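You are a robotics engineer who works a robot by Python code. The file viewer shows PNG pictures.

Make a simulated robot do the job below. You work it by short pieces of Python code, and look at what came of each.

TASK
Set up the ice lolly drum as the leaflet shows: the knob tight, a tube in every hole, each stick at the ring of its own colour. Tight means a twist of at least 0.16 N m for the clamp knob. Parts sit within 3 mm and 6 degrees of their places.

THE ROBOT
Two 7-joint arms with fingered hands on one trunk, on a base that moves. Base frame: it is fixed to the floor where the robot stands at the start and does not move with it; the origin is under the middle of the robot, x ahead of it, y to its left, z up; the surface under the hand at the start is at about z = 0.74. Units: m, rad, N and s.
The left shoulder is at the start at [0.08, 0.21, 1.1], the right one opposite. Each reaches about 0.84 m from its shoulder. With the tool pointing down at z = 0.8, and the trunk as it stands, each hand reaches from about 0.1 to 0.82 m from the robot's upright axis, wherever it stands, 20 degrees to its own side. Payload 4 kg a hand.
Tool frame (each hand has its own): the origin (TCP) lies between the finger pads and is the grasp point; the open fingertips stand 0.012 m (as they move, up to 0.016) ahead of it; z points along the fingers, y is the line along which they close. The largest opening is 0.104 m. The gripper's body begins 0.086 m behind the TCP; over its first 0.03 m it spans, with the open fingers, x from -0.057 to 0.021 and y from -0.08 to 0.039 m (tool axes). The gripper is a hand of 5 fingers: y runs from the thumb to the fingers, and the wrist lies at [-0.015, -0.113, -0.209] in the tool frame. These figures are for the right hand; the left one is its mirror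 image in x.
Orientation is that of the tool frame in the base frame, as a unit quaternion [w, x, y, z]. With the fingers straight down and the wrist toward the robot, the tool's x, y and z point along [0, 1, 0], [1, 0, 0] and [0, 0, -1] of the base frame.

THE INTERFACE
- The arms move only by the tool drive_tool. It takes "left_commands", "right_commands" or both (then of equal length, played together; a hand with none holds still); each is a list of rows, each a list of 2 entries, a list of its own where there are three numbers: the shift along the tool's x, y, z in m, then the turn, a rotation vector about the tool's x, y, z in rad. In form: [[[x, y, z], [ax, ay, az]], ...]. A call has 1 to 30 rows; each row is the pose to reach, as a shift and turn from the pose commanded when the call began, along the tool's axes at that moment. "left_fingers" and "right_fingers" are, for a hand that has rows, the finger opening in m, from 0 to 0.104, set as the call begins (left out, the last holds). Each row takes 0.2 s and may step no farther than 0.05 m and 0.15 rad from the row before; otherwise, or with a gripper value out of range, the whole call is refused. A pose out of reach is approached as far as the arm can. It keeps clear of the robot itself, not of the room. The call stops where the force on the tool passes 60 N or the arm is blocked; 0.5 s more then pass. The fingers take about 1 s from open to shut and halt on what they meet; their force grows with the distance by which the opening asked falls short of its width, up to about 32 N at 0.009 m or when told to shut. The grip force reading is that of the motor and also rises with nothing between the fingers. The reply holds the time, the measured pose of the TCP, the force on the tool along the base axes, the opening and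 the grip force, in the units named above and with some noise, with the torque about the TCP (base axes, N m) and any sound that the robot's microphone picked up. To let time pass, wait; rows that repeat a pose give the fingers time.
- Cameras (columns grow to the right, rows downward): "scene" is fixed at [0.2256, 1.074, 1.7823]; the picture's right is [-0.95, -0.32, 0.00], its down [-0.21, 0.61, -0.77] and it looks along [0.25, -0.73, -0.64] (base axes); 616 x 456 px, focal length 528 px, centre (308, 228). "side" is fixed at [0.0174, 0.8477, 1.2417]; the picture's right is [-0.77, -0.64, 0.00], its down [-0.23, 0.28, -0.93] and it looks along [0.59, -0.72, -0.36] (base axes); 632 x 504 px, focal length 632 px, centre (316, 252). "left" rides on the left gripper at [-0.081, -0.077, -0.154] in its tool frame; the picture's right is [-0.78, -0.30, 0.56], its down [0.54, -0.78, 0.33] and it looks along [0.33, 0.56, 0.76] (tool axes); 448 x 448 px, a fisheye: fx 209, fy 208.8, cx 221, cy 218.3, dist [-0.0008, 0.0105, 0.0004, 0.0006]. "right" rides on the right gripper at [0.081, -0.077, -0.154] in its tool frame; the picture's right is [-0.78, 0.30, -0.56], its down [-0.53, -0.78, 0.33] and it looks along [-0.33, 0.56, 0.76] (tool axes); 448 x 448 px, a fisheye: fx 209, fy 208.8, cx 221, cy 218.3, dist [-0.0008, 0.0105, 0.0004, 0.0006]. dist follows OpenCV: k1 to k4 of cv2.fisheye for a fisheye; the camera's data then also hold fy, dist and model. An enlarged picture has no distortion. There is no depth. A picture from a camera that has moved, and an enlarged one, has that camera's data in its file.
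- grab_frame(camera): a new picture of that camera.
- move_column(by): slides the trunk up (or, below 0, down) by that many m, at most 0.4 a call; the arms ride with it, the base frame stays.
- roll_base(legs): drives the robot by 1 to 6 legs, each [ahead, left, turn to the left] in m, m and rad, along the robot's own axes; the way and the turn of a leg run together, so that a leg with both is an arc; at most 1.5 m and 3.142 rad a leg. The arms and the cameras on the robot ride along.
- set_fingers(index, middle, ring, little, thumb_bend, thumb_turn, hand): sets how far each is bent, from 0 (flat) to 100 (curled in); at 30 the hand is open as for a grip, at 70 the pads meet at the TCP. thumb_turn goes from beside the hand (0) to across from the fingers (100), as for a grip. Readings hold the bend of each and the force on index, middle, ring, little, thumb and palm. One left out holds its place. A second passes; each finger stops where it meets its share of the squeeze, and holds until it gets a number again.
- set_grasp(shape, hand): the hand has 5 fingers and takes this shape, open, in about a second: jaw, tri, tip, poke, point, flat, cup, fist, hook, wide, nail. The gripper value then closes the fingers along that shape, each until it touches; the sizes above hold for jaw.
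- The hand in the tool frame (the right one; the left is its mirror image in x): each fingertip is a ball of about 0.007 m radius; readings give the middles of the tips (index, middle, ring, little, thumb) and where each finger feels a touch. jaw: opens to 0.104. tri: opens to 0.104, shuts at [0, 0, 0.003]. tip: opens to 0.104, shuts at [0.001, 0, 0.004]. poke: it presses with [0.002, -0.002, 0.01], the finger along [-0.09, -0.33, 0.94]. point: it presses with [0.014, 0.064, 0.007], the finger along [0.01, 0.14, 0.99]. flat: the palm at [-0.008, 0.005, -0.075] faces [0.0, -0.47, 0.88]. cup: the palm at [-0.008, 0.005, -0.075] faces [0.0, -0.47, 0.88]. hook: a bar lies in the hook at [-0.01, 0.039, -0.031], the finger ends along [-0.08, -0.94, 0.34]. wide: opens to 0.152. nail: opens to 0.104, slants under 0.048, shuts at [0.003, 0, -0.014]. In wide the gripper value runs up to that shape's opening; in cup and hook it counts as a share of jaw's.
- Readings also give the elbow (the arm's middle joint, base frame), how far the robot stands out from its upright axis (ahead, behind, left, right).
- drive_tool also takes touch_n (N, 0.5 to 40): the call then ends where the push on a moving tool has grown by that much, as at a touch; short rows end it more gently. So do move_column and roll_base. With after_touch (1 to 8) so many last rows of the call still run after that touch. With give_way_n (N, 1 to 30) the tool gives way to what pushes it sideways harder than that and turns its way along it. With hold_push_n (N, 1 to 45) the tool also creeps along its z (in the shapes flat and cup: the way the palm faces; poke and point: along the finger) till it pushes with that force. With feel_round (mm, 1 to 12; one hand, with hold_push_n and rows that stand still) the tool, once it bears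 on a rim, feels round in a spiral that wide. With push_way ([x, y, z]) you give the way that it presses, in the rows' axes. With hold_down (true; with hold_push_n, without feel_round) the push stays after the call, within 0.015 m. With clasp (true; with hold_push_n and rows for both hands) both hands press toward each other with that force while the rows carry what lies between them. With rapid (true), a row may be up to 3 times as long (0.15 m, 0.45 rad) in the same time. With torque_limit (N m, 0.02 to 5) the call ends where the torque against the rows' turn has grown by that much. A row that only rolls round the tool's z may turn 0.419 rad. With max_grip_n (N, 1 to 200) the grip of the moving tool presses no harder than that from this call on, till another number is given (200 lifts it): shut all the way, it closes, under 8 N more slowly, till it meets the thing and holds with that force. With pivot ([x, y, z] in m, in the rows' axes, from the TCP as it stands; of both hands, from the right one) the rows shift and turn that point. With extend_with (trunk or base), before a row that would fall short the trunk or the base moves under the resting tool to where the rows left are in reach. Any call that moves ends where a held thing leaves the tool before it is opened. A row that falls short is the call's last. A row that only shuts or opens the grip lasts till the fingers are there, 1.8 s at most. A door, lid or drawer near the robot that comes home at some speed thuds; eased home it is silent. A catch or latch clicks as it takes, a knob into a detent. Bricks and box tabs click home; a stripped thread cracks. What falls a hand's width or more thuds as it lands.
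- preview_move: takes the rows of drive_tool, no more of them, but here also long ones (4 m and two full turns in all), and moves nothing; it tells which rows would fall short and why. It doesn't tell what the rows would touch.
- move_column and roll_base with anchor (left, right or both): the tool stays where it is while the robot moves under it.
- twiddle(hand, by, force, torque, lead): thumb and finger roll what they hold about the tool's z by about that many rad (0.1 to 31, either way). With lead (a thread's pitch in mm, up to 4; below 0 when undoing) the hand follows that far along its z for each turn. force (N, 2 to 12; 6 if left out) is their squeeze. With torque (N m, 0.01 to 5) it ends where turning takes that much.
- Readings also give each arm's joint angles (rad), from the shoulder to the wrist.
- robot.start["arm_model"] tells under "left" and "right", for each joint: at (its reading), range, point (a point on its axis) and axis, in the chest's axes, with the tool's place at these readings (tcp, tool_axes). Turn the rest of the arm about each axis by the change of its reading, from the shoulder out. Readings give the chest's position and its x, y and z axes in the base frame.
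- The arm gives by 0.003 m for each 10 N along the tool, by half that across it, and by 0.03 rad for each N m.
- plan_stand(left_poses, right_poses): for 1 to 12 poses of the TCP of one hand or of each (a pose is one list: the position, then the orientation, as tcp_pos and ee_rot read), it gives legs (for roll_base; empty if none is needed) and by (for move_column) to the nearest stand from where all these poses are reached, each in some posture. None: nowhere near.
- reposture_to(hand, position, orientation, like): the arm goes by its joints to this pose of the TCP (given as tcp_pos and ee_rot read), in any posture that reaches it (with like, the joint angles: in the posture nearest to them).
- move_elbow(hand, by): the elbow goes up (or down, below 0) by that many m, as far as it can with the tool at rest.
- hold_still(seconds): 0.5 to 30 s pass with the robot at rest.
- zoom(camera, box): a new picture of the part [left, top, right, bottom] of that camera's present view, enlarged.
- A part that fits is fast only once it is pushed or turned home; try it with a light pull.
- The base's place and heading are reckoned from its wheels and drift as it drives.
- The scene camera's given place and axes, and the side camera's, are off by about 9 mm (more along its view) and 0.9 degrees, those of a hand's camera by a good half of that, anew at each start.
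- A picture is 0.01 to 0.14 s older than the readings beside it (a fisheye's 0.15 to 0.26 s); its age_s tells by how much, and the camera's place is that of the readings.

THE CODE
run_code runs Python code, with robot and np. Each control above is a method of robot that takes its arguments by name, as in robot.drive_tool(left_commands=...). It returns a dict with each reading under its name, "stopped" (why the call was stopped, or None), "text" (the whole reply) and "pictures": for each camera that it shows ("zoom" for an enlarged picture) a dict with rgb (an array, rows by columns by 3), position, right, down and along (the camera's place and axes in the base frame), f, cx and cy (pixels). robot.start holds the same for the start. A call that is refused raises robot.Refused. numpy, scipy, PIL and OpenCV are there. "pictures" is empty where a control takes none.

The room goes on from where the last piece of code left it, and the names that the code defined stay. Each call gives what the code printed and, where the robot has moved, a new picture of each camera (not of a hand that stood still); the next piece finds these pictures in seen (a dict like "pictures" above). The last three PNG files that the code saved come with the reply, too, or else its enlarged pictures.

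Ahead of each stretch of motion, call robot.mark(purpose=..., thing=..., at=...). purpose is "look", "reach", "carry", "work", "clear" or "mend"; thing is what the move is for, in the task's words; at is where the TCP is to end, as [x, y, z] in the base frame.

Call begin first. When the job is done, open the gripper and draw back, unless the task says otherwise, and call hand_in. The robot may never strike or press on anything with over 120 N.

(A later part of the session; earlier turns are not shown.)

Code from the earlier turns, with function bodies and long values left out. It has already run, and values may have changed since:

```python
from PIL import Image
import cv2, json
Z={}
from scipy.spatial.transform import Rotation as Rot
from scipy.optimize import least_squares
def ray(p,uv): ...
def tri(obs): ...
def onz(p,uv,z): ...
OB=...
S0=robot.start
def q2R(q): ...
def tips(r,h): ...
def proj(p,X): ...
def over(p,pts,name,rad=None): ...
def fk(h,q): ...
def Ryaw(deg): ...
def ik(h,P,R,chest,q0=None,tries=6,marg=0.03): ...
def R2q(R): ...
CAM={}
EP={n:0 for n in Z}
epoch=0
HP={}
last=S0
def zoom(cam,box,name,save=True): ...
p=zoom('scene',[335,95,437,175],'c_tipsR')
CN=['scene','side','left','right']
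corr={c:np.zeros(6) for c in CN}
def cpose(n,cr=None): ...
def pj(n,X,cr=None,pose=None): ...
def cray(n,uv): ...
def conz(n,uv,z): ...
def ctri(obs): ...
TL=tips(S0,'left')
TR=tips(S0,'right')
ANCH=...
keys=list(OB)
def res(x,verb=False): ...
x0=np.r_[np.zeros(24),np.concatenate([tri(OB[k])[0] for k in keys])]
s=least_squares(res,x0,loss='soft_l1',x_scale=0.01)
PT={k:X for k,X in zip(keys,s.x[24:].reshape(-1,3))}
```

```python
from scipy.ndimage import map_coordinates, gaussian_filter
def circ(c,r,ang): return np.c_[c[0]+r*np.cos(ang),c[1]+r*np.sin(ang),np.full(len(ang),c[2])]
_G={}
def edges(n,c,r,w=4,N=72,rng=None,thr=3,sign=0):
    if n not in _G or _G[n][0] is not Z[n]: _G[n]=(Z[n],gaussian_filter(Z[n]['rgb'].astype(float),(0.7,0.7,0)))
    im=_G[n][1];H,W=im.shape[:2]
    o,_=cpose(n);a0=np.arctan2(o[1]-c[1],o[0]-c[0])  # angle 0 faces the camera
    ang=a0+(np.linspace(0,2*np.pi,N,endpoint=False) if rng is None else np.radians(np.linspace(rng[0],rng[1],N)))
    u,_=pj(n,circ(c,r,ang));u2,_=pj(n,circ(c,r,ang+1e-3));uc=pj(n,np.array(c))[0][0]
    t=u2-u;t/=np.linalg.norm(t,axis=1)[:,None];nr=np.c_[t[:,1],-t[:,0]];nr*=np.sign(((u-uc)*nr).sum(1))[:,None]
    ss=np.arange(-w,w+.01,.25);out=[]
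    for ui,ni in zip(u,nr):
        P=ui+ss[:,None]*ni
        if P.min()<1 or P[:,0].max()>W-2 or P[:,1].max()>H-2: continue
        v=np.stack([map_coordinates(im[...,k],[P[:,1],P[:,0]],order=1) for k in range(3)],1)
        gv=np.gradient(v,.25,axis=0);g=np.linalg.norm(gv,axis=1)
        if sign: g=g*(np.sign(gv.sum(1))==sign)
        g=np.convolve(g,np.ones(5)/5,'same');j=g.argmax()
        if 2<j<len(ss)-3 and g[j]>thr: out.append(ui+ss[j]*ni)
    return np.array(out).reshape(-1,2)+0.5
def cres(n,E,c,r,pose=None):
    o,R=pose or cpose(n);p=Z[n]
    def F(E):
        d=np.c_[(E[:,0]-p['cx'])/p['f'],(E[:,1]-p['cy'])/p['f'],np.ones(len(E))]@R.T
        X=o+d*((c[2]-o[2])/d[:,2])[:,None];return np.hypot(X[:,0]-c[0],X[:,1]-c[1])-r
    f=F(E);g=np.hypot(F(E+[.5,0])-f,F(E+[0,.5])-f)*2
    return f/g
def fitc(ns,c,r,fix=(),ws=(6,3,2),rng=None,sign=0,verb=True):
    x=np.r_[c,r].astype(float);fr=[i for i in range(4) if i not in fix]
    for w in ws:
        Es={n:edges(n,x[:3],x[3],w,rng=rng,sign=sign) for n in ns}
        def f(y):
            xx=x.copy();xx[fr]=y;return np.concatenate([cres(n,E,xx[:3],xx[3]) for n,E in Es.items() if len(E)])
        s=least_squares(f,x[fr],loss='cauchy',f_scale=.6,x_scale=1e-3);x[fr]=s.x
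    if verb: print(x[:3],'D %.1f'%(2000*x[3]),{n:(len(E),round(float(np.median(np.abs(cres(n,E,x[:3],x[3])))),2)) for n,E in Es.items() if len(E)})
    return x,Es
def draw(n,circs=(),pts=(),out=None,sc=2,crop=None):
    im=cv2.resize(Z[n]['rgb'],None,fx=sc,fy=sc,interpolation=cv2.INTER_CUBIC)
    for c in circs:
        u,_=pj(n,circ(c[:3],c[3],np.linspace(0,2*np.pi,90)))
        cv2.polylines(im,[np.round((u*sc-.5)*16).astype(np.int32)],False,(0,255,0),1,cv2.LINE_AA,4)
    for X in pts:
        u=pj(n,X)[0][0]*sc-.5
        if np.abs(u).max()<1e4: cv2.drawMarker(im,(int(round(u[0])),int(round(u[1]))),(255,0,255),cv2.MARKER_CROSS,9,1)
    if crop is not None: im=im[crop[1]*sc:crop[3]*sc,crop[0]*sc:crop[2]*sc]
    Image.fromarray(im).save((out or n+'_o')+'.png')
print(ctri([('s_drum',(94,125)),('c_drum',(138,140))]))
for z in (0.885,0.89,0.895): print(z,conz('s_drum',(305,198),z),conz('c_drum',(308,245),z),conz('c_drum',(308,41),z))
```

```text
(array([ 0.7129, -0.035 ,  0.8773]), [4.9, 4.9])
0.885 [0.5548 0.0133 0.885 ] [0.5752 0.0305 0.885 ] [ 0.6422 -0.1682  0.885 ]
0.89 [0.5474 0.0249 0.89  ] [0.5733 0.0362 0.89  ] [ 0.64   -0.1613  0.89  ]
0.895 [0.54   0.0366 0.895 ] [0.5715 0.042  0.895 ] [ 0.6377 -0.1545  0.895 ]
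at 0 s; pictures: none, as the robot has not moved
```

```python
C={}
D=['s_drum','c_drum','l_drum','r_drum']
C['rim_o'],_=fitc(D,[0.6064,-0.0625,0.8875],0.1015,ws=(4,3,2))
C['rim_i'],_=fitc(D,C['rim_o'][:3],0.0945,ws=(4,3,2))
PL=['s_plate','c_plate']
C['plate'],_=fitc(PL,[0.7135,0.380,0.743],0.1015,ws=(8,4,2),rng=(90,270))
for k in ['blue','purple','orange','green','red']:
    C[k],_=fitc(PL,PT[k],0.021,ws=(6,3,2))
C['hole'],_=fitc(PL,C['green'][:3],0.010,ws=(3,2),rng=(90,270),sign=1)
C['phole'],_=fitc(PL,PT['phole'],0.004,ws=(4,2))
C['hub'],_=fitc(PL,PT['hub'],0.016,ws=(4,2))
C['hubh'],_=fitc(PL,PT['hub'],0.0075,ws=(4,2))
draw('s_drum',[C['rim_o'],C['rim_i']]);draw('c_plate',[C[k] for k in ['plate','blue','purple','orange','green','red','hole','phole','hub','hubh']]);draw('l_drum',[C['rim_o'],C['rim_i']])
```

```text
[ 0.6031 -0.0616  0.8889] D 201.1 {'s_drum': (40, 0.52), 'c_drum': (44, 0.5), 'l_drum': (37, 0.46), 'r_drum': (48, 0.51)}
[ 0.6069 -0.0627  0.8896] D 192.9 {'s_drum': (68, 0.26), 'c_drum': (70, 0.31), 'l_drum': (72, 0.17), 'r_drum': (70, 0.44)}
[0.7133 0.3802 0.7431] D 210.7 {'s_plate': (72, 0.16), 'c_plate': (72, 0.18)}
[0.7696 0.345  0.7432] D 45.8 {'s_plate': (61, 0.11), 'c_plate': (72, 0.13)}
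[0.6973 0.3158 0.7433] D 45.8 {'s_plate': (72, 0.15), 'c_plate': (72, 0.15)}
[0.6474 0.3752 0.7434] D 45.7 {'s_plate': (72, 0.15), 'c_plate': (72, 0.15)}
[0.6888 0.4411 0.7433] D 45.8 {'s_plate': (72, 0.12), 'c_plate': (72, 0.12)}
[0.7643 0.4225 0.7433] D 45.7 {'s_plate': (72, 0.12), 'c_plate': (72, 0.13)}
[0.688  0.4408 0.744 ] D 20.8 {'s_plate': (49, 0.18), 'c_plate': (26, 0.17)}
[0.6457 0.3231 0.7431] D 9.1 {'s_plate': (72, 0.16), 'c_plate': (72, 0.16)}
[0.7128 0.3804 0.7619] D 35.6 {'s_plate': (39, 0.27), 'c_plate': (61, 0.18)}
[0.7135 0.3798 0.761 ] D 16.9 {'s_plate': (72, 0.19), 'c_plate': (72, 0.12)}
at 0 s; pictures: s_drum_o.png, c_plate_o.png, l_drum_o.png
```

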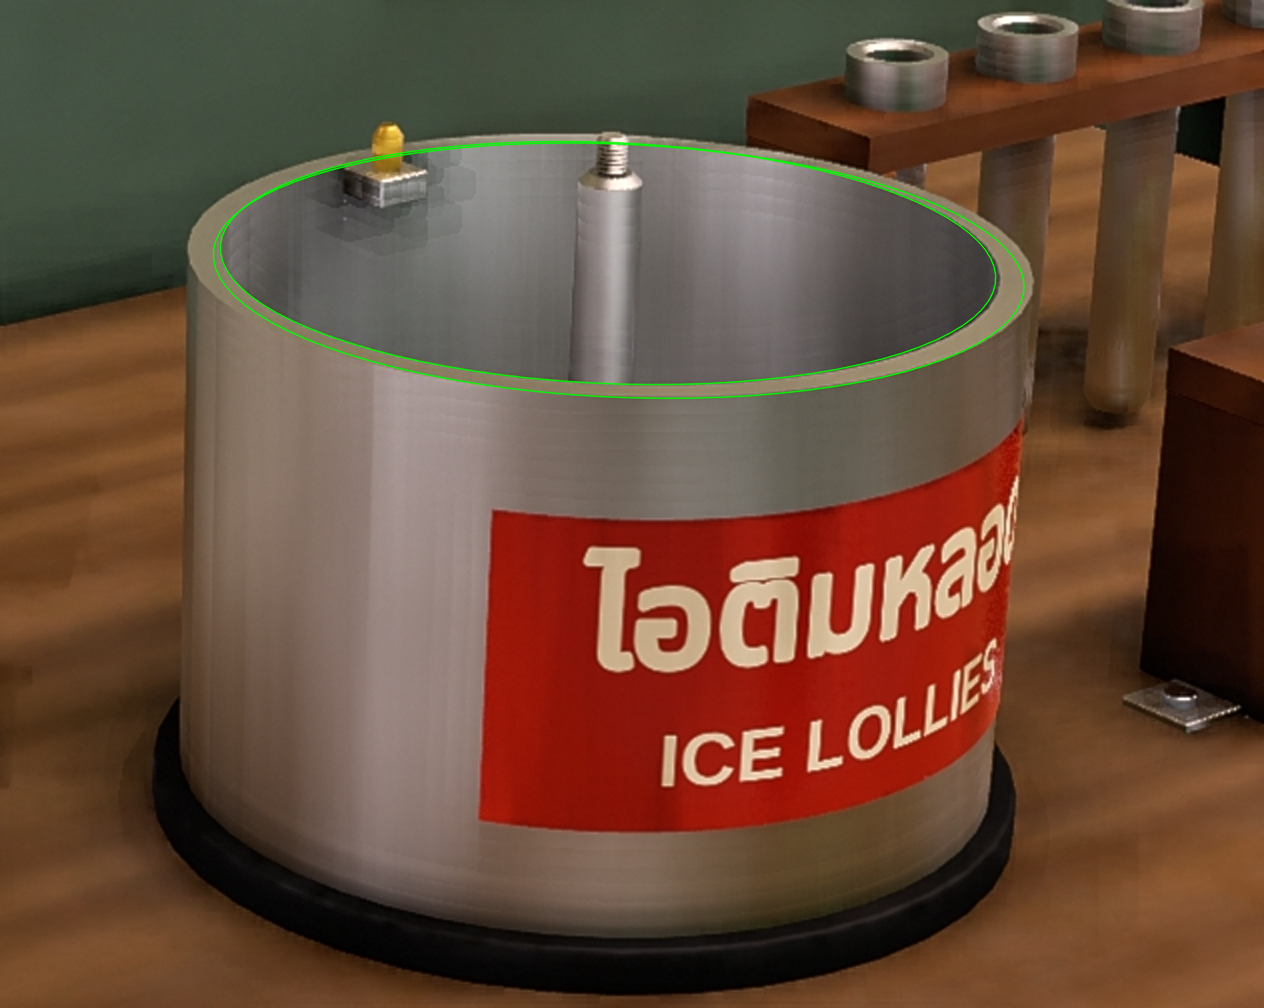

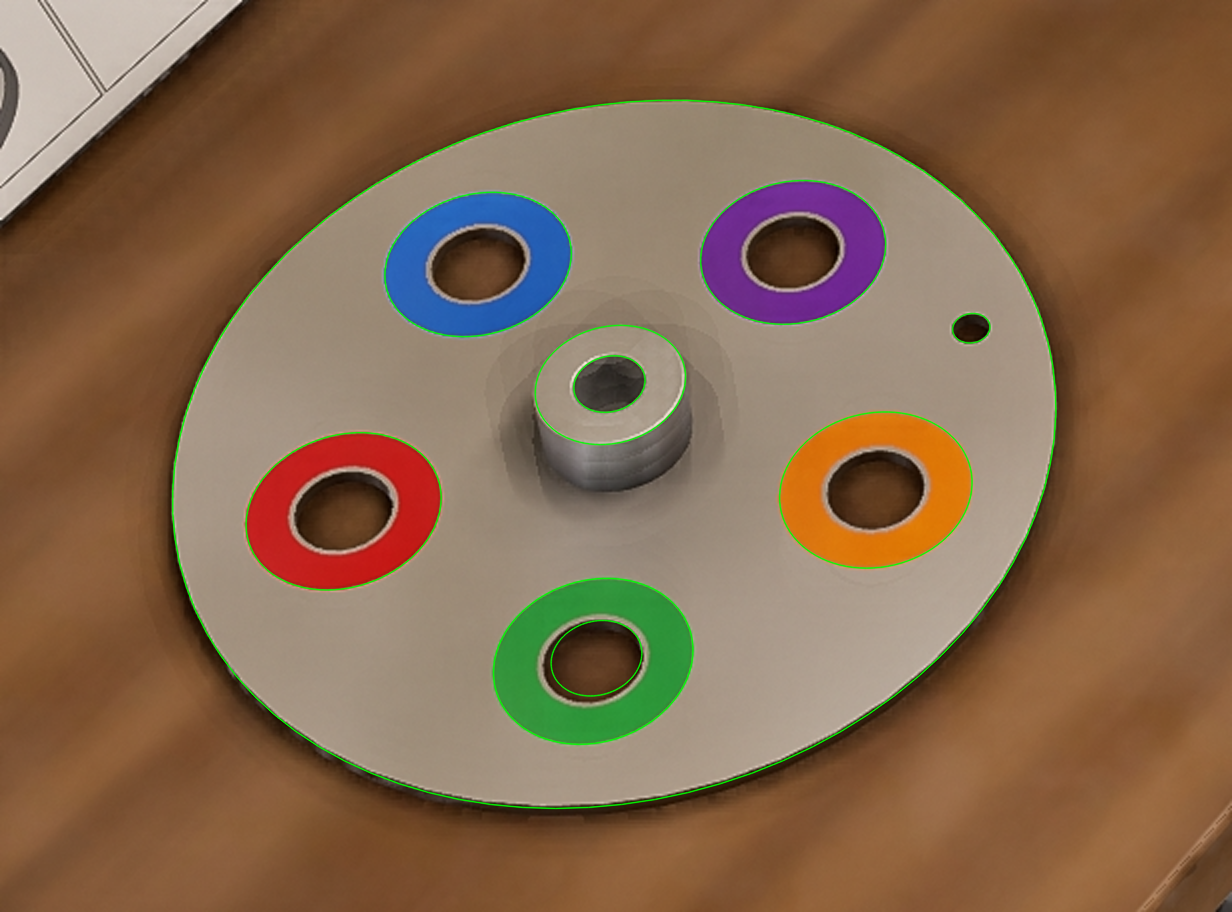

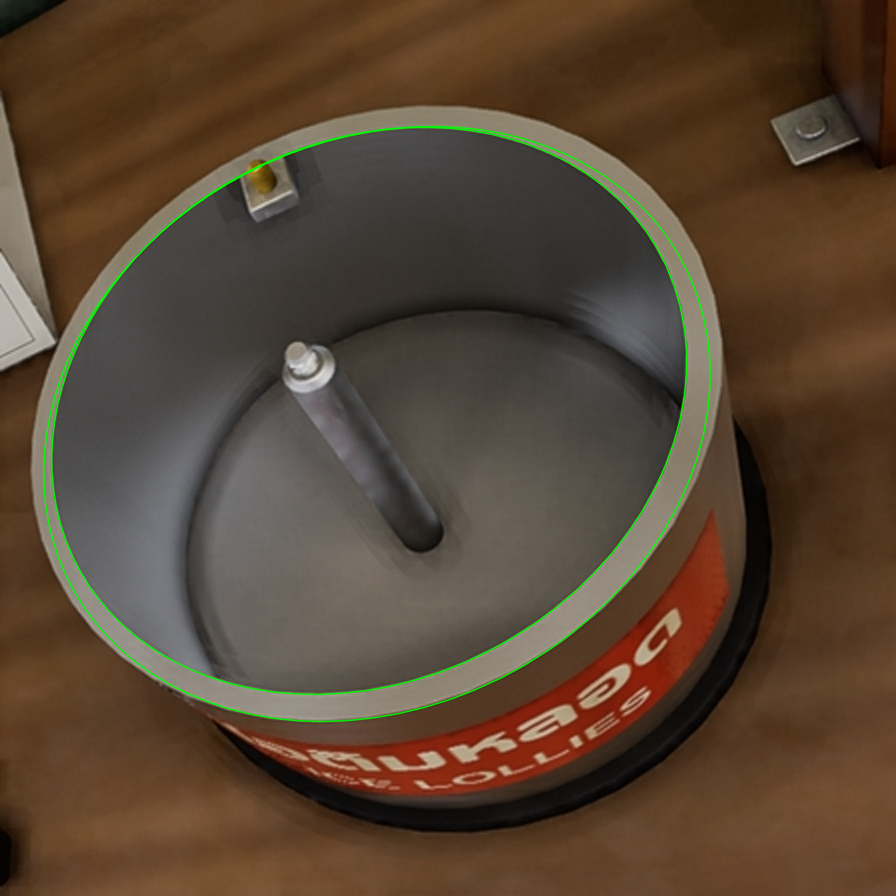

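```python
C['rim_o'],_=fitc(D,C['rim_i'][:3],0.1045,ws=(3,2))
def zat(cam,X,name,k=6,save=True):
    ref=[n for n in Z if CAM[n]==cam and cam in('scene','side')]
    p0=S0['pictures'][cam];o,R=cpose(ref[0]);Y=(np.array(X)-o)@R
    u=np.array([p0['cx'],p0['cy']])+p0['f']*Y[:2]/Y[2];H,W=p0['rgb'].shape[:2]
    w,h=W/k/2,H/k/2;u=np.clip(u,[w,h],[W-w,H-h])
    return zoom(cam,[u[0]-w,u[1]-h,u[0]+w,u[1]+h],name,save)
zat('side',[0.64,-0.39,0.82],'s_t6',6);zat('side',[0.475,-0.35,0.815],'s_s6',6);zat('side',[0.63,-0.07,0.90],'s_stud',8)
```

```text
[ 0.607  -0.0626  0.8896] D 209.0 {'s_drum': (66, 0.27), 'c_drum': (69, 0.31), 'l_drum': (72, 0.22), 'r_drum': (64, 0.44)}
at 0 s; pictures: s_t6.png, s_s6.png, s_stud.png
```

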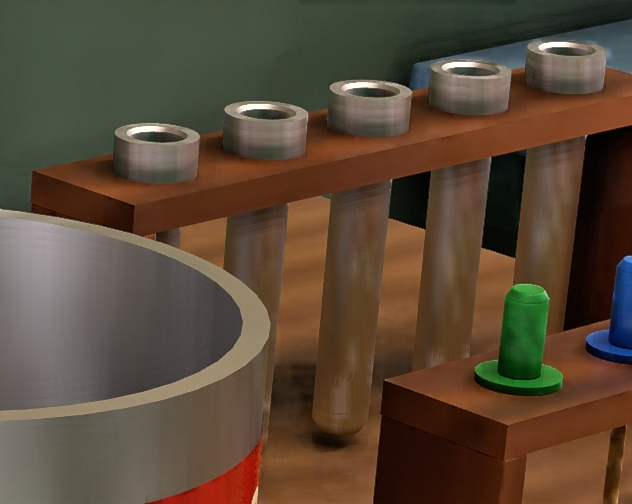

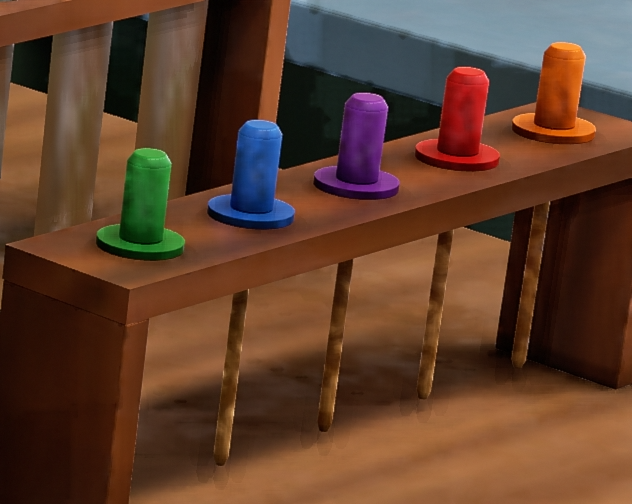

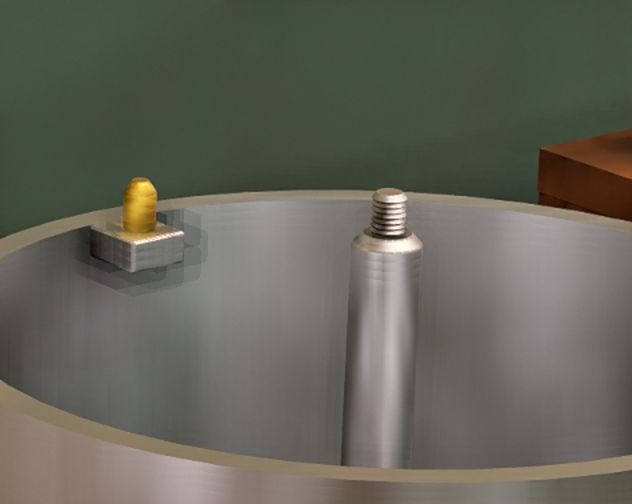

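```python
def onvert(n,uv,xy):
    o,d=cray(n,uv);t=((np.array(xy[:2])-o[:2])@d[:2])/(d[:2]@d[:2]);X=o+t*d
    return X[2],np.cross(d[:2]/np.linalg.norm(d[:2]),np.array(xy[:2])-o[:2])
def mmpx(n,X): return 1000*pj(n,X)[1][0]/Z[n]['f']
for k,ns in [('t1',['s_t6','c_rack','r_tubes']),('t2',['s_t6','r_tubes','l_tubes']),('t3',['s_t6','r_tubes','l_tubes']),('t4',['s_t6','l_tubes']),('t5',['s_t6','l_tubes'])]:
    C[k],_=fitc(ns,PT[k],0.0138,ws=(3,2),rng=(80,280))
print('tube3 collar bottom',onvert('s_t6',(369,123),PT['t3']),'bottom',onvert('s_t6',(337,430),PT['t3']),'D',mmpx('s_t6',PT['t3'])*np.array([83,58,48]))
print('stick blue flange top',onvert('s_s6',(252,209),PT['sb']),'top',onvert('s_s6',(259,124),PT['sb']),'tip',onvert('s_s6',(221,466),PT['sb']),'D',mmpx('s_s6',PT['sb'])*np.array([87,44,15]))
print('stud',[onvert('s_stud',u,C['rim_i']) for u in [(389,193),(388,234),(387,245)]],mmpx('s_stud',PT['stud'])*np.array([35,72]))
print('pin',[onvert('s_stud',u,PT['pin']) for u in [(141,180),(141,192),(139,229)]],mmpx('s_stud',PT['pin'])*np.array([33,16]))
print('knob',[onvert('s_knob',u,PT['knob']) for u in [(322,198),(322,272),(322,322)]],mmpx('s_knob',PT['knob'])*np.array([212,122]))
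lob=[(262,245),(385,240),(428,204),(375,160),(290,154),(222,196)]
print([conz('s_knob',u,0.7637) for u in lob])
```

```text
[ 0.6639 -0.3063  0.879 ] D 30.1 {'s_t6': (72, 0.13), 'c_rack': (72, 0.12), 'r_tubes': (37, 0.49)}
[ 0.6486 -0.3576  0.8795] D 29.7 {'s_t6': (65, 0.12), 'r_tubes': (24, 0.86), 'l_tubes': (71, 0.41)}
[ 0.6332 -0.4102  0.8798] D 27.9 {'s_t6': (49, 0.25), 'r_tubes': (40, 0.24), 'l_tubes': (51, 0.42)}
[ 0.6215 -0.4648  0.8776] D 29.8 {'s_t6': (40, 0.41), 'l_tubes': (68, 0.2)}
[ 0.6007 -0.5079  0.8806] D 28.7 {'s_t6': (42, 0.25), 'l_tubes': (38, 0.35)}
tube3 collar bottom (np.float64(0.8666117220100636), array(0.0008)) bottom (np.float64(0.7443613246672647), array(-0.0004)) D [30.8893 21.5853 17.8637]
stick blue flange top (np.float64(0.837541208523542), array(0.001)) top (np.float64(0.8672176458318921), array(-0.0001)) tip (np.float64(0.7443172477414596), array(0.0011)) D [28.8671 14.5995  4.9771]
stud [(np.float64(0.9202374315983103), array(0.0004)), (np.float64(0.9106640800739163), array(0.0006)), (np.float64(0.9080785748133863), array(0.0005))] [ 7.8262 16.0996]
pin [(np.float64(0.9013430693443472), array(0.)), (np.float64(0.8983658080462043), array(0.0001)), (np.float64(0.8891393658362076), array(-0.0001))] [7.8676 3.8146]
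knob [(np.float64(0.7637600802058782), array(-0.0001)), (np.float64(0.7488570712786744), array(-0.)), (np.float64(0.738697270225353), array(0.))] [37.6594 21.6719]
[array([0.5866, 0.19  , 0.7637]), array([0.5713, 0.1747, 0.7637]), array([0.5738, 0.1596, 0.7637]), array([0.5914, 0.1529, 0.7637]), array([0.6046, 0.1611, 0.7637]), array([0.6036, 0.181 , 0.7637])]
at 0 s; pictures: none, as the robot has not moved
```

```python
def pose(h,r=None):
    r=r or last;return np.array(r[h+'_tcp_pos']),q2R(r[h+'_ee_rot'])
def yaw_of(R): return np.degrees(np.arctan2(R[1,1],R[0,1]))
def rel(P0,Rs,P,R): return [[float(v) for v in Rs.T@(np.array(P)-P0)],[float(v) for v in Rot.from_matrix(Rs.T@R).as_rotvec()]]
def prev(h,wps,off=(0,0,0)):
    P0,Rs=pose(h);rows=[]
    for P,y in wps: rows.append(rel(P0,Rs,np.array(P)-off,Ryaw(y) if np.isscalar(y) else y))
    return robot.preview_move(**{h+'_commands':rows})['text']
for dx in (0.12,0.16,0.2):
  for y0 in (-50,-62,-75):
    w=[([0.7135,0.38,0.86],y0),([0.7135,0.38,0.76],y0),([0.69,0.33,0.96],y0+20),([0.607,-0.063,0.96],y0+124.4),([0.607,-0.063,0.905],y0+124.4)]
    print(dx,y0,prev('left',w,np.array([dx,0,0])))
```

```text
0.12 -50 every row is in reach
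left fingertips at the last pose, as now bent (base frame): [[0.507, -0.007, 0.902], [0.491, -0.002, 0.901], [0.475, 0.004, 0.905], [0.46, 0.005, 0.924], [0.47, -0.118, 0.903]]
0.12 -62 every row is in reach
left fingertips at the last pose, as now bent (base frame): [[0.518, -0.013, 0.902], [0.503, -0.004, 0.901], [0.489, 0.005, 0.905], [0.474, 0.009, 0.924], [0.459, -0.114, 0.903]]
0.12 -75 every row is in reach
left fingertips at the last pose, as now bent (base frame): [[0.528, -0.021, 0.902], [0.516, -0.009, 0.901], [0.504, 0.002, 0.905], [0.49, 0.01, 0.924], [0.447, -0.106, 0.903]]
0.16 -50 every row is in reach
left fingertips at the last pose, as now bent (base frame): [[0.467, -0.007, 0.902], [0.451, -0.002, 0.901], [0.435, 0.004, 0.905], [0.42, 0.005, 0.924], [0.43, -0.118, 0.903]]
0.16 -62 every row is in reach
left fingertips at the last pose, as now bent (base frame): [[0.478, -0.013, 0.902], [0.463, -0.004, 0.901], [0.449, 0.005, 0.905], [0.434, 0.009, 0.924], [0.419, -0.114, 0.903]]
0.16 -75 every row is in reach
left fingertips at the last pose, as now bent (base frame): [[0.488, -0.021, 0.902], [0.476, -0.01, 0.901], [0.464, 0.002, 0.905], [0.45, 0.01, 0.924], [0.407, -0.106, 0.903]]
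0.2 -50 every row is in reach
left fingertips at the last pose, as now bent (base frame): [[0.427, -0.007, 0.902], [0.411, -0.002, 0.901], [0.395, 0.004, 0.905], [0.38, 0.005, 0.924], [0.39, -0.118, 0.903]]
0.2 -62 every row is in reach
left fingertips at the last pose, as now bent (base frame): [[0.438, -0.013, 0.902], [0.423, -0.004, 0.901], [0.409, 0.005, 0.905], [0.394, 0.009, 0.924], [0.379, -0.114, 0.903]]
0.2 -75 every row is in reach
left fingertips at the last pose, as now bent (base frame): [[0.448, -0.021, 0.902], [0.436, -0.01, 0.901], [0.424, 0.002, 0.905], [0.41, 0.01, 0.924], [0.367, -0.106, 0.903]]
at 0 s; pictures: scene, side
```

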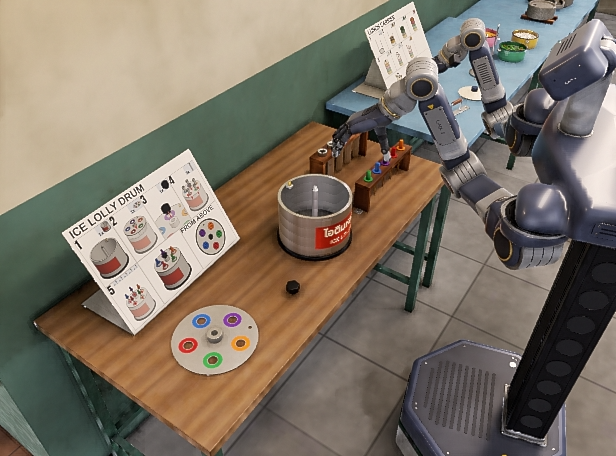

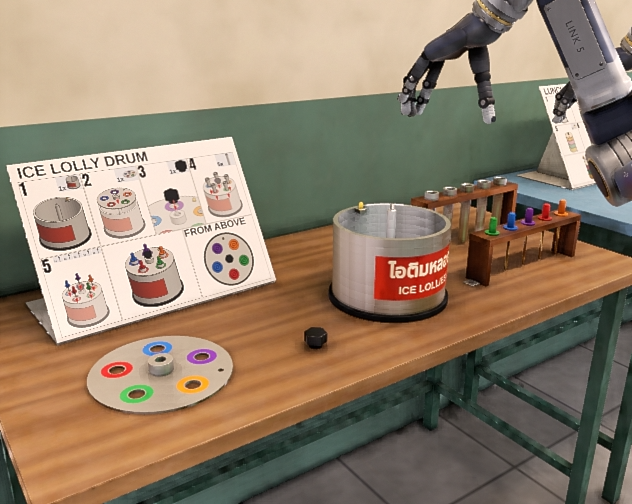

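```python
for dx,dz in ((0.13,0),(0.13,0.12)):
  for y0 in (-15,15,45):
    w=[([0.664,-0.305,0.88],y0),([0.664,-0.305,1.05],y0),([0.65,-0.04,1.06],y0),([0.65,-0.04,0.9],y0),([0.55,-0.1,1.06],y0),([0.604,-0.515,1.03],y0),([0.604,-0.515,0.88],y0),([0.5,-0.26,1.0],y0),([0.5,-0.26,0.85],y0),([0.44,-0.47,0.96],y0),([0.44,-0.47,0.85],y0),([0.55,-0.03,1.03],y0)]
    print(dx,dz,y0,prev('right',w,np.array([dx,0,dz])).split('right fingertips')[0])
```

```text
0.13 0 -15 right hand would fall short: row 3, 4, 5, 12 (row 3: the arm would meet the other arm; short by 0.01 m and 0.0 rad; the last pose is in reach with the trunk moved by 0.25 m; with extend_with the robot looks for a place from which the rows are in reach)

0.13 0 15 every row is in reach

0.13 0 45 every row is in reach

0.13 0.12 -15 right hand would fall short: row 3, 4, 10, 11, 12 (row 3: the arm would meet the other arm; short by 0.01 m and 0.0 rad; the last pose is in reach with the trunk moved by 0.15 m; with extend_with the robot looks for a place from which the rows are in reach)

0.13 0.12 15 every row is in reach

0.13 0.12 45 every row is in reach
at 0 s; pictures: scene, side
```

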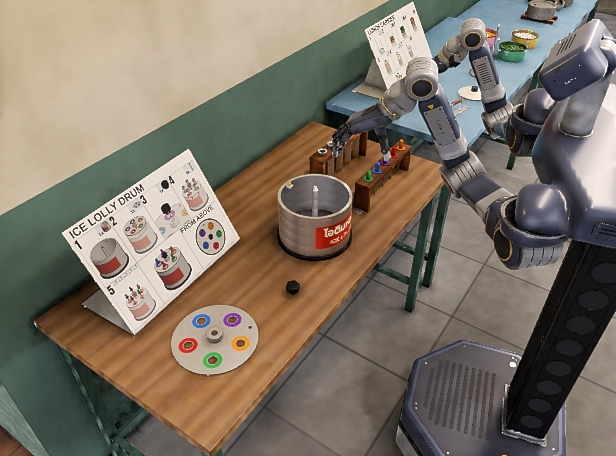

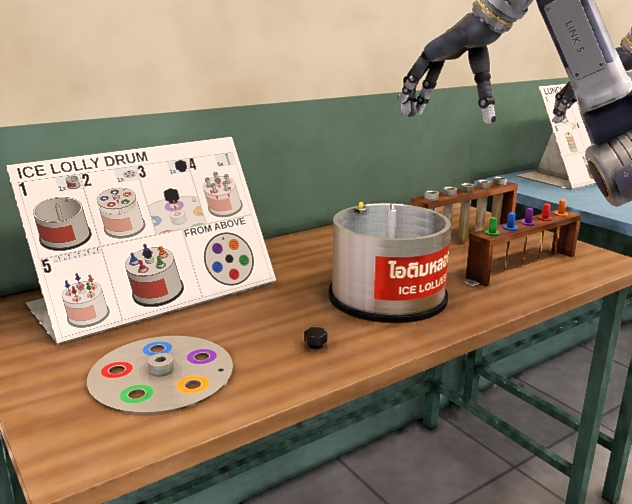

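```python
Z['S_full']=S0['pictures']['side'];CAM['S_full']='side';Z['C_full']=S0['pictures']['scene'];CAM['C_full']='scene'
for a,b in [((6,165),(62,232)),((231,137),(190,149)),((276,281),(240,238)),((56,343),(135,334))]: print('leaflet',ctri([('S_full',a),('C_full',b)]))
def show(r,h=None):
    global last
    last=r
    print('t',r['t'],'stopped',r['stopped'])
    for k in ([h] if h else ['left','right']):
        P,R=pose(k,r);print(k,P,'yaw %.1f'%yaw_of(R),'tilt',np.degrees(R[:2,2]).round(2),'F',r[k+'_contact_force'],'M',r[k+'_moment'],'w',r[k+'_gripper_width'],'gf',r[k+'_gripper_force'],'ff',r[k+'_finger forces'])
    ex=[l for l in r['text'].split('\n') if not l.startswith(('left_','right_','t:','chest','stands','trunk','robot x'))]
    if ex: print(ex)
    return r
robot.mark(purpose='reach',thing='plate of the ice lolly drum',at=[0.7135,0.380,0.76])
r=show(robot.roll_base(legs=[[0.12,0,0]]));print(r['text'])
epoch=1
```

```text
leaflet (array([1.0508, 0.4047, 1.0068]), [1.5, 1.5])
leaflet (array([0.9498, 0.0013, 1.0071]), [1.8, 1.8])
leaflet (array([0.812 , 0.0252, 0.7412]), [1.2, 1.2])
leaflet (array([0.9014, 0.4403, 0.7477]), [2.1, 2.1])
t 1.9 stopped None
left [0.5839 0.0169 1.1063] yaw -0.1 tilt [-0.16  0.16] F [-0.4, 0.7, -0.4] M [-0.01, -0.01, -0.01] w 0.1037 gf 0.0 ff [0.0, 0.0, 0.1, 0.0, 0.0, 0.0]
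right [ 0.5195 -0.4079  1.0466] yaw -0.2 tilt [-0.08  0.08] F [-0.1, -0.1, -0.3] M [0.01, -0.01, -0.01] w 0.1036 gf 0.0 ff [0.0, 0.0, 0.0, 0.1, 0.0, 0.0]
t: 1.9
left_tcp_pos: [0.5839, 0.0169, 1.1063]
left_ee_rot: [-0.002, 0.708, 0.707, 0.0]
left_contact_force: [-0.4, 0.7, -0.4]
left_moment: [-0.01, -0.01, -0.01]
left_gripper_width: 0.1037
left_gripper_force: 0.0
left_shape: jaw
left_bend: [30.0, 30.0, 30.0, 30.0, 30.0, 97.0]
left_finger forces: [0.0, 0.0, 0.1, 0.0, 0.0, 0.0]
left_fingertips: [[-0.0058, 0.058, 0.003], [0.0103, 0.0591, 0.0039], [0.0278, 0.0596, -0.0006], [0.0436, 0.0573, -0.019], [0.0, -0.0591, 0.0019]]
left_joint angles: [-1.031, 1.475, 0.517, 1.62, -1.157, -2.014, -0.253]
left_elbow: [0.3489, -0.0507, 1.0536]
right_tcp_pos: [0.5195, -0.4079, 1.0466]
right_ee_rot: [-0.001, 0.708, 0.706, 0.0]
right_contact_force: [-0.1, -0.1, -0.3]
right_moment: [0.01, -0.01, -0.01]
right_gripper_width: 0.1036
right_gripper_force: 0.0
right_shape: jaw
right_bend: [30.0, 30.0, 30.0, 30.0, 30.0, 97.0]
right_finger forces: [0.0, 0.0, 0.0, 0.1, 0.0, 0.0]
right_fingertips: [[0.0061, 0.0573, 0.0035], [-0.0105, 0.0588, 0.0038], [-0.0278, 0.0598, -0.0005], [-0.0426, 0.0576, -0.0191], [0.0, -0.0587, 0.0023]]
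right_joint angles: [1.276, 1.264, -0.517, 1.841, 1.227, -2.014, 0.157]
right_elbow: [0.2777, -0.4842, 0.9912]
trunk travel left (down, up): [-0.475, 0.365]
robot x, y, heading: [0.126, -0.0004, -0.0]
stands out: [0.537, 0.27, 0.296, 0.548]
chest position: [0.1246, -0.0025, 1.0999]
chest axes: [[1.0, 0.0001, -0.0019], [-0.0001, 1.0, 0.0019], [0.0019, -0.0019, 1.0]]
at 2 s; pictures: scene, right, left, side
```

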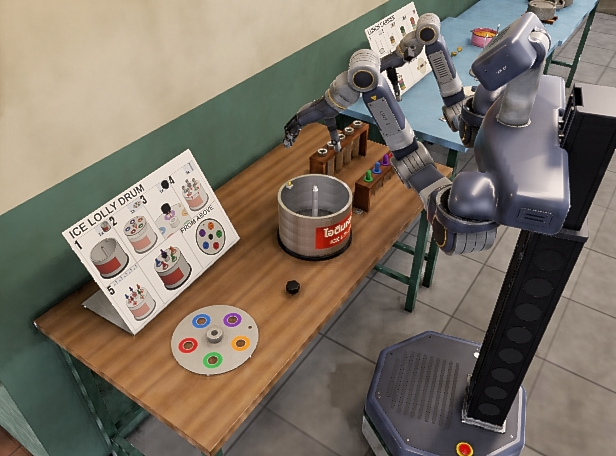

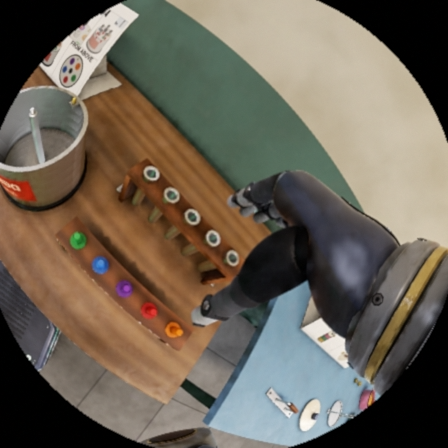

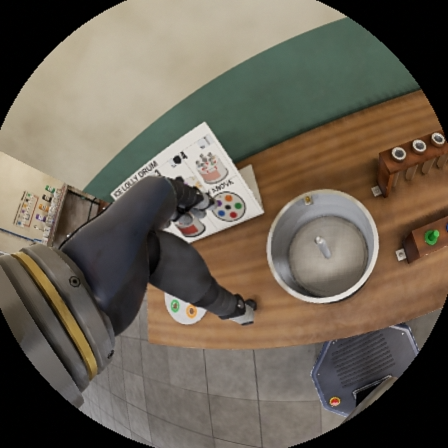

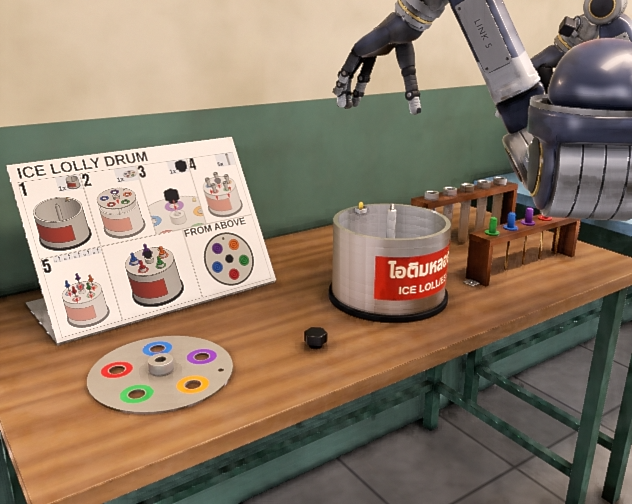

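```python
FULL={}
def fish_px(p,X):
    Y=(np.array(X)-p['position'])@np.c_[p['right'],p['down'],p['along']]
    th=np.arctan2(np.hypot(Y[0],Y[1]),Y[2]);k=p['dist'];td=th*(1+k[0]*th**2+k[1]*th**4+k[2]*th**6+k[3]*th**8)
    return np.array([p['cx'],p['cy']])+p['f']*td*Y[:2]/np.hypot(Y[0],Y[1])
def hcam(h):
    P,R=pose(h);s=-1 if h=='left' else 1
    p0=S0['pictures'][h];P0,Rs=pose(h,S0);T=R@Rs.T
    return dict(position=P+T@(p0['position']-P0),right=T@p0['right'],down=T@p0['down'],along=T@p0['along'],f=p0['f'],cx=p0['cx'],cy=p0['cy'],dist=p0['dist'])
def zh(h,X,name,half=40,save=True):
    u=fish_px(hcam(h),X);u=np.clip(u,half,448-half)
    return zoom(h,[u[0]-half,u[1]-half,u[0]+half,u[1]+half],name,save)
zh('left',C['rim_i'][:3],'l1_drum',62);zh('right',PT['t3']-[0,0,.01],'r1_tubes',55);zh('right',PT['sp'],'r1_sticks',55)
zh('right',C['rim_i'][:3],'r1_drum',42,False);zh('left',[0.70,0.40,0.743],'l1_plate',32,False)
draw('l1_drum',[C['rim_i'],C['rim_o']],[PT['stud'],PT['pin']]);draw('r1_tubes',[np.r_[PT[k],0.015] for k in ['t1','t2','t3','t4','t5']]);draw('r1_sticks',[np.r_[PT[k][:2],0.8375,0.014] for k in ['sg','sb','sp','sr','so']])
print(Z['l1_drum']['position'],seen['left']['position'],Z['l1_plate']['position'],hcam('left')['position'])
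print(Z['r1_drum']['position'],seen['right']['position'],Z['r1_tubes']['position'],hcam('right')['position'])
```

```text
[ 0.5074 -0.065   1.2593] [ 0.5074 -0.065   1.2593] [ 0.5074 -0.065   1.2593] [ 0.5068 -0.0636  1.2591]
[ 0.4419 -0.3279  1.1991] [ 0.4419 -0.3279  1.1991] [ 0.4419 -0.3279  1.1991] [ 0.4425 -0.3289  1.2001]
at 2 s; pictures: l1_drum_o.png, r1_tubes_o.png, r1_sticks_o.png
```

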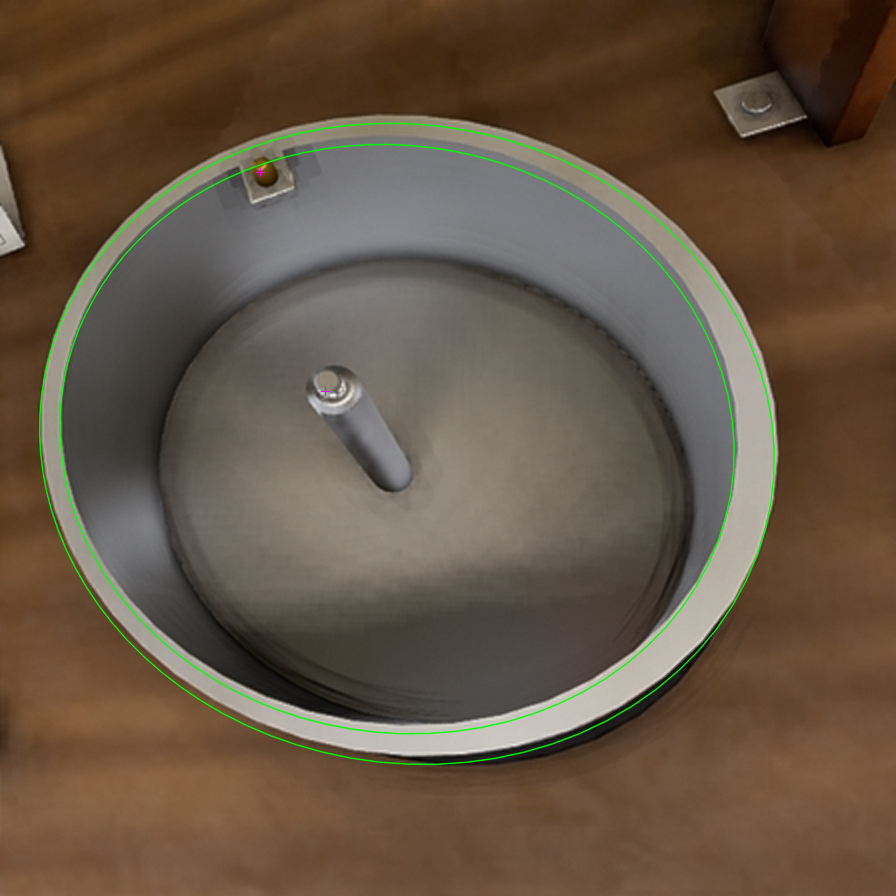

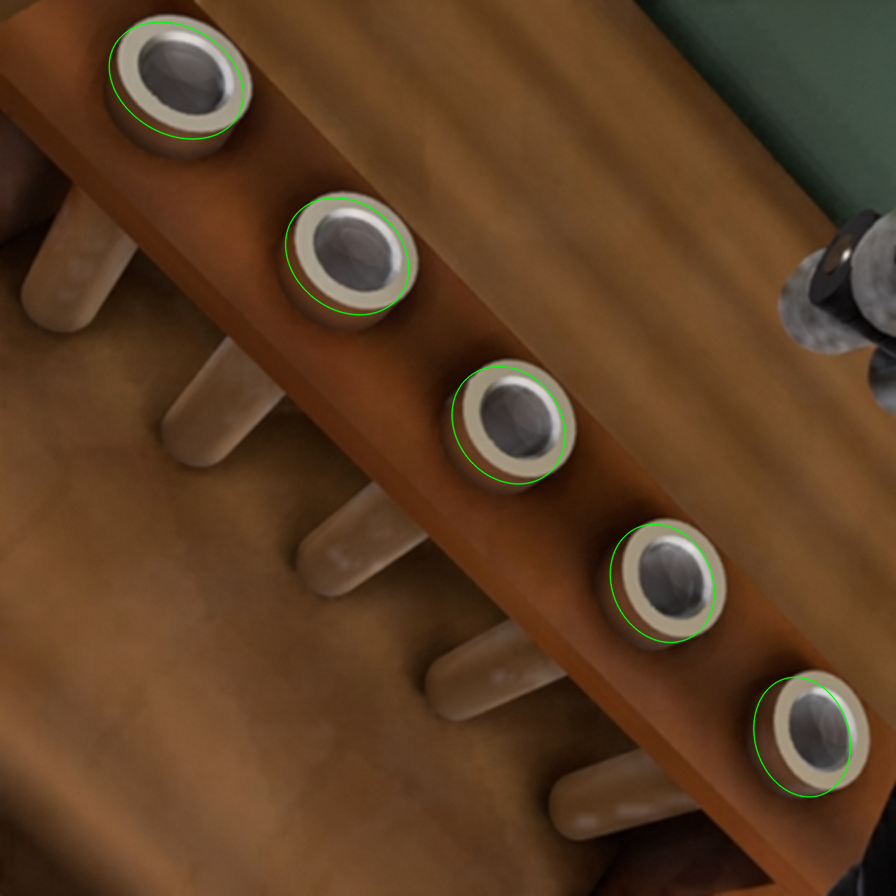

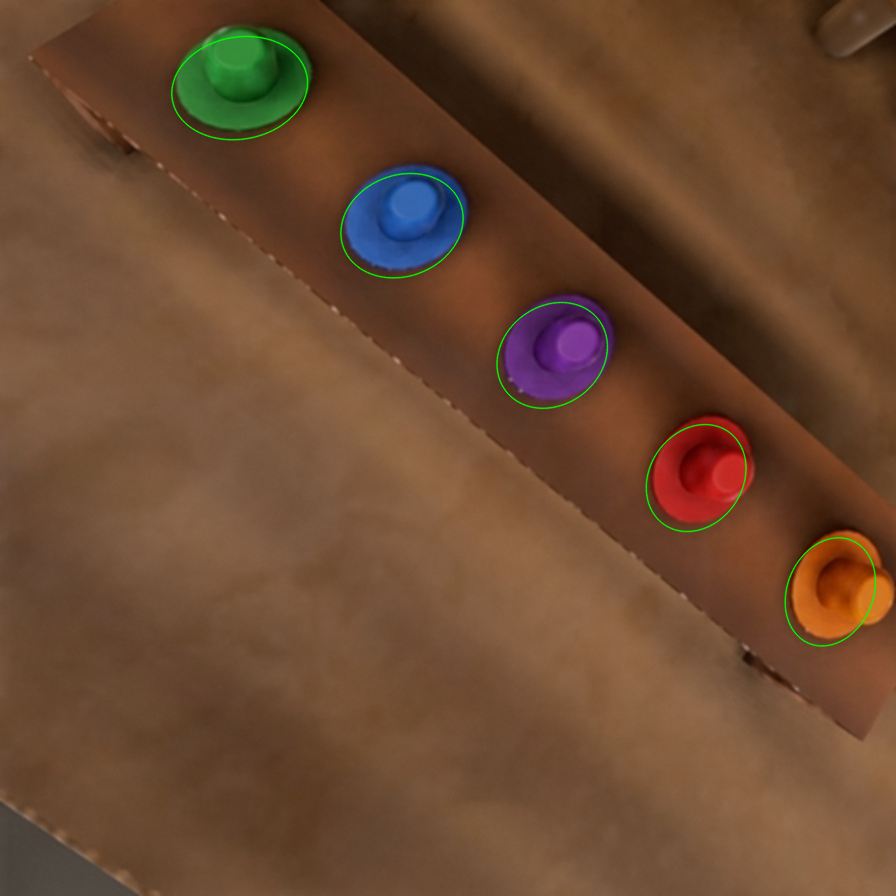

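```python
import time
from scipy.sparse import lil_matrix
drift=np.array([0.003,0,0.]);STN={}
def skey(n): return None if CAM[n] in('scene','side') else CAM[n]+str(np.round(Z[n]['position'],4))
_N={}
def cpose(n,cr=None,dr=None,st=None):
    p=Z[n];c=(cr or corr)[CAM[n]];dr=drift if dr is None else dr;st=STN if st is None else st
    if n not in _N or _N[n][0] is not p:
        U,_,Vt=np.linalg.svd(np.c_[p['right'],p['down'],p['along']]);_N[n]=(p,U@Vt,skey(n))
    _,R,k=_N[n]
    if k in st: c=c+st[k]
    o=np.array(p['position'])+R@c[:3];R=R@cv2.Rodrigues(np.array(c[3:],float))[0]
    if k and EP.get(n,1)==0:
        T=cv2.Rodrigues(np.array([0,0,dr[2]]))[0];o=T@o+[dr[0],dr[1],0];R=T@R
    return o,R
for c in('scene','side'):
    p=S0['pictures'][c];corr[c][:3]+=np.c_[p['right'],p['down'],p['along']].T@[0.003,0,0]
for k in C: C[k][0]+=0.003
for k in PT: PT[k][0]+=0.003
for k in ['t1','t2','t3','t4','t5']: C[k]=np.r_[PT[k],0.015]
for k in ['sg','sb','sp','sr','so']: C[k]=np.r_[PT[k][:2],0.8375,0.014]
RINGS=['blue','purple','orange','green','red'];TUB=['t1','t2','t3','t4','t5'];STK=['sg','sb','sp','sr','so']
EO={}
def addE(k,ns,w=3,rng=None,N=36):
    for n in ns:
        E=edges(n,C[k][:3],C[k][3],w,N=N,rng=rng)
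        if len(E)>6: EO[(k,n)]=E
GROUPS=[(RINGS+['plate','phole'],[2]),(RINGS,[3]),(TUB,[2,3]),(STK,[2,3]),(['rim_i','rim_o'],[0,1,2])]
ANCH=[a+(0,0.0012) for a in ANCH]
def BA(verb=True):
    global drift
    ck=sorted({k for k,n in EO});pk=[k for k in OB if k not in ck]
    ims={n for k,n in EO}|{n for k in pk for n,_ in OB[k]}|{a[0] for a in ANCH}
    sk=sorted({skey(n) for n in ims}-{None})
    x0=np.r_[np.concatenate([corr[c] for c in CN]),drift,np.concatenate([STN.get(k,np.zeros(6)) for k in sk]),np.concatenate([C[k] for k in ck]),np.concatenate([PT[k] for k in pk])]
    i1=27;i2=i1+6*len(sk);i3=i2+4*len(ck)
    def cols(n):
        j=CN.index(CAM[n]);c=list(range(6*j,6*j+6))
        if skey(n): j=i1+6*sk.index(skey(n));c+=list(range(j,j+6))+[24,25,26]
        return c
    def f(x,sp=None,verb=False):
        cr={c:x[6*i:6*i+6] for i,c in enumerate(CN)};dr=x[24:27];st={k:x[i1+6*i:i1+6*i+6] for i,k in enumerate(sk)}
        Cc={k:x[i2+4*i:i2+4*i+4] for i,k in enumerate(ck)};P={k:x[i3+3*i:i3+3*i+3] for i,k in enumerate(pk)}
        ps={n:cpose(n,cr,dr,st) for n in ims};r=[]
        def add(e,c):
            r.append(e)
            if sp is not None: sp.append((len(e),c()))
        rob=lambda e:np.sign(e)*np.sqrt(np.log1p(e*e))
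        for i,c in enumerate(CN):
            s=1 if i<2 else .55
            add(cr[c]/(s*np.array([.006,.006,.009,.01,.01,.01])),lambda:list(range(6*i,6*i+6)))
        add(dr/[.004,.003,.003],lambda:[24,25,26])
        for i,k in enumerate(sk): add(st[k]/([.0005]*3+[.0012]*3),lambda:list(range(i1+6*i,i1+6*i+6)))
        for (k,n),E in EO.items():
            e=cres(n,E,Cc[k][:3],Cc[k][3],ps[n]);add(rob(e/0.6)*0.4,lambda:cols(n)+list(range(i2+4*ck.index(k),i2+4*ck.index(k)+4)))
            if verb and np.median(np.abs(e))>.6: print(k,n,len(E),np.median(np.abs(e)).round(2))
        for k in pk:
            for n,uv in OB[k]: add(rob((pj(n,P[k],pose=ps[n])[0][0]-uv)/1.5),lambda:cols(n)+list(range(i3+3*pk.index(k),i3+3*pk.index(k)+3)))
        for n,uv,X,ep,sg in ANCH:
            if ep==0: X=cv2.Rodrigues(np.array([0,0,dr[2]]))[0]@X+[dr[0],dr[1],0]
            u,d=pj(n,X,pose=ps[n]);e=(u[0]-uv)*d[0]/Z[n]['f'];add(rob(e/sg),lambda:cols(n)+[24,25,26])
        for g,js in GROUPS:
            g=[k for k in g if k in ck]
            for j in js:
                if len(g)>1:
                    v=np.array([Cc[k][j] for k in g]);add((v-v.mean())/1e-4,lambda:[i2+4*ck.index(k)+j for k in g])
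        return np.concatenate(r)
    sp=[];r0=f(x0,sp);S=np.zeros((len(r0),len(x0)),bool);i=0
    for m,c in sp: S[i:i+m,c]=True;i+=m
    from scipy.optimize._numdiff import approx_derivative,group_columns
    from scipy.sparse import csr_matrix
    Ss=csr_matrix(S);gr=group_columns(Ss)
    jac=lambda x:approx_derivative(f,x,method='2-point',abs_step=1e-6,sparsity=(Ss,gr)).toarray()
    s=least_squares(f,x0,jac=jac,x_scale=1e-3,max_nfev=25);x=s.x;f(x,verb=verb)
    sd=np.sqrt(np.diag(np.linalg.pinv(s.jac.T@s.jac)))
    for i,c in enumerate(CN): corr[c]=x[6*i:6*i+6].copy()
    drift=x[24:27].copy()
    for i,k in enumerate(sk): STN[k]=x[i1+6*i:i1+6*i+6].copy()
    for i,k in enumerate(ck): C[k]=x[i2+4*i:i2+4*i+4].copy()
    for i,k in enumerate(pk): PT[k]=x[i3+3*i:i3+3*i+3].copy()
    if verb:
        for c in CN: print(c,(corr[c][:3]*1000).round(1),np.degrees(corr[c][3:]).round(2))
        print('drift',drift,'stations max',np.abs([STN[k] for k in sk]).max(0))
        for i,k in enumerate(ck): print(k,C[k],(sd[i2+4*i:i2+4*i+3]*1000).round(1))
        for k in pk: print(k,PT[k])
OB['stud'].append(('l1_drum',(164,191)));OB['pin'].append(('l1_drum',(130,82)));OB['stud'].append(('s_stud',(389,193)));OB['pin'].append(('s_stud',(141,180)))
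def allE(w):
    for k in('rim_i','rim_o'): addE(k,D+['l1_drum','r1_drum'],w,N=48)
    for k in RINGS+['phole','hubh']: addE(k,PL,w)
    addE('plate',PL,w,(90,270))
    for k in TUB: addE(k,['s_t6','r1_tubes','l_tubes']+(['r_tubes'] if k in TUB[:3] else [])+(['c_rack'] if k=='t1' else []),w,(70,290),24)
    for k in STK: addE(k,['r1_sticks','r_sticks'],w,(-100,100),24)
t=time.time();allE(4);BA(False);allE(2.5);BA();print(time.time()-t)
draw('l1_drum',[C['rim_i'],C['rim_o']],[PT['stud'],PT['pin']]);draw('r1_tubes',[C[k] for k in TUB]);draw('s_s6',[C[k] for k in STK])
```

```text
scene [-4.8 -2.8 11.5] [-0.35 -0.35 -0.31]
side [-5.4 -1.8 -6. ] [-0.18 -0.34 -0.46]
left [-0.5  2.4 -1.4] [ 0.37  0.06 -0.06]
right [-2.1  2.7  4.6] [ 0.14 -0.08  0.22]
drift [ 0.0016 -0.0009  0.0003] stations max [0.0002 0.0002 0.0004 0.0008 0.0004 0.0004]
blue [0.7695 0.3428 0.7444 0.0228] [1.7 1.7 1.4]
green [0.6886 0.4386 0.7444 0.0228] [1.7 1.8 1.4]
hubh [0.7134 0.3776 0.7622 0.0084] [1.6 1.7 1.3]
orange [0.6477 0.3728 0.7444 0.0228] [1.5 1.7 1.4]
phole [0.6461 0.321  0.7444 0.0046] [1.4 1.6 1.4]
plate [0.7133 0.3777 0.7444 0.1048] [1.7 1.8 1.4]
purple [0.6977 0.3135 0.7444 0.0228] [1.5 1.6 1.4]
red [0.7639 0.42   0.7444 0.0228] [1.8 1.9 1.4]
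rim_i [ 0.6083 -0.0642  0.8904  0.0965] [0.9 0.8 0.8]
rim_o [ 0.6083 -0.0642  0.8904  0.1046] [0.9 0.8 0.8]
sb [ 0.4879 -0.3153  0.8399  0.0139] [1.  0.9 1.5]
sg [ 0.5024 -0.2625  0.8399  0.0139] [1.  0.9 1.5]
so [ 0.4448 -0.4736  0.8399  0.0139] [1.2 1.2 1.5]
sp [ 0.4736 -0.3682  0.8399  0.0139] [1.1 1.  1.5]
sr [ 0.4592 -0.421   0.8399  0.0139] [1.1 1.1 1.5]
t1 [ 0.6658 -0.307   0.8805  0.015 ] [1.  0.9 0.9]
t2 [ 0.6513 -0.3598  0.8805  0.015 ] [1.1 0.9 0.9]
t3 [ 0.6368 -0.4127  0.8805  0.015 ] [1.1 1.  0.9]
t4 [ 0.6224 -0.4656  0.8805  0.015 ] [1.2 1.1 0.9]
t5 [ 0.608  -0.5184  0.8805  0.015 ] [1.2 1.3 0.9]
hub [0.7141 0.3773 0.7619]
stud [ 0.608  -0.0638  0.9211]
pin [ 0.6929 -0.0874  0.9022]
knob [0.5906 0.1683 0.7649]
scr [ 0.515  -0.2193  0.7446]
10.956008195877075
at 2 s; pictures: l1_drum_o.png, r1_tubes_o.png, s_s6_o.png
```

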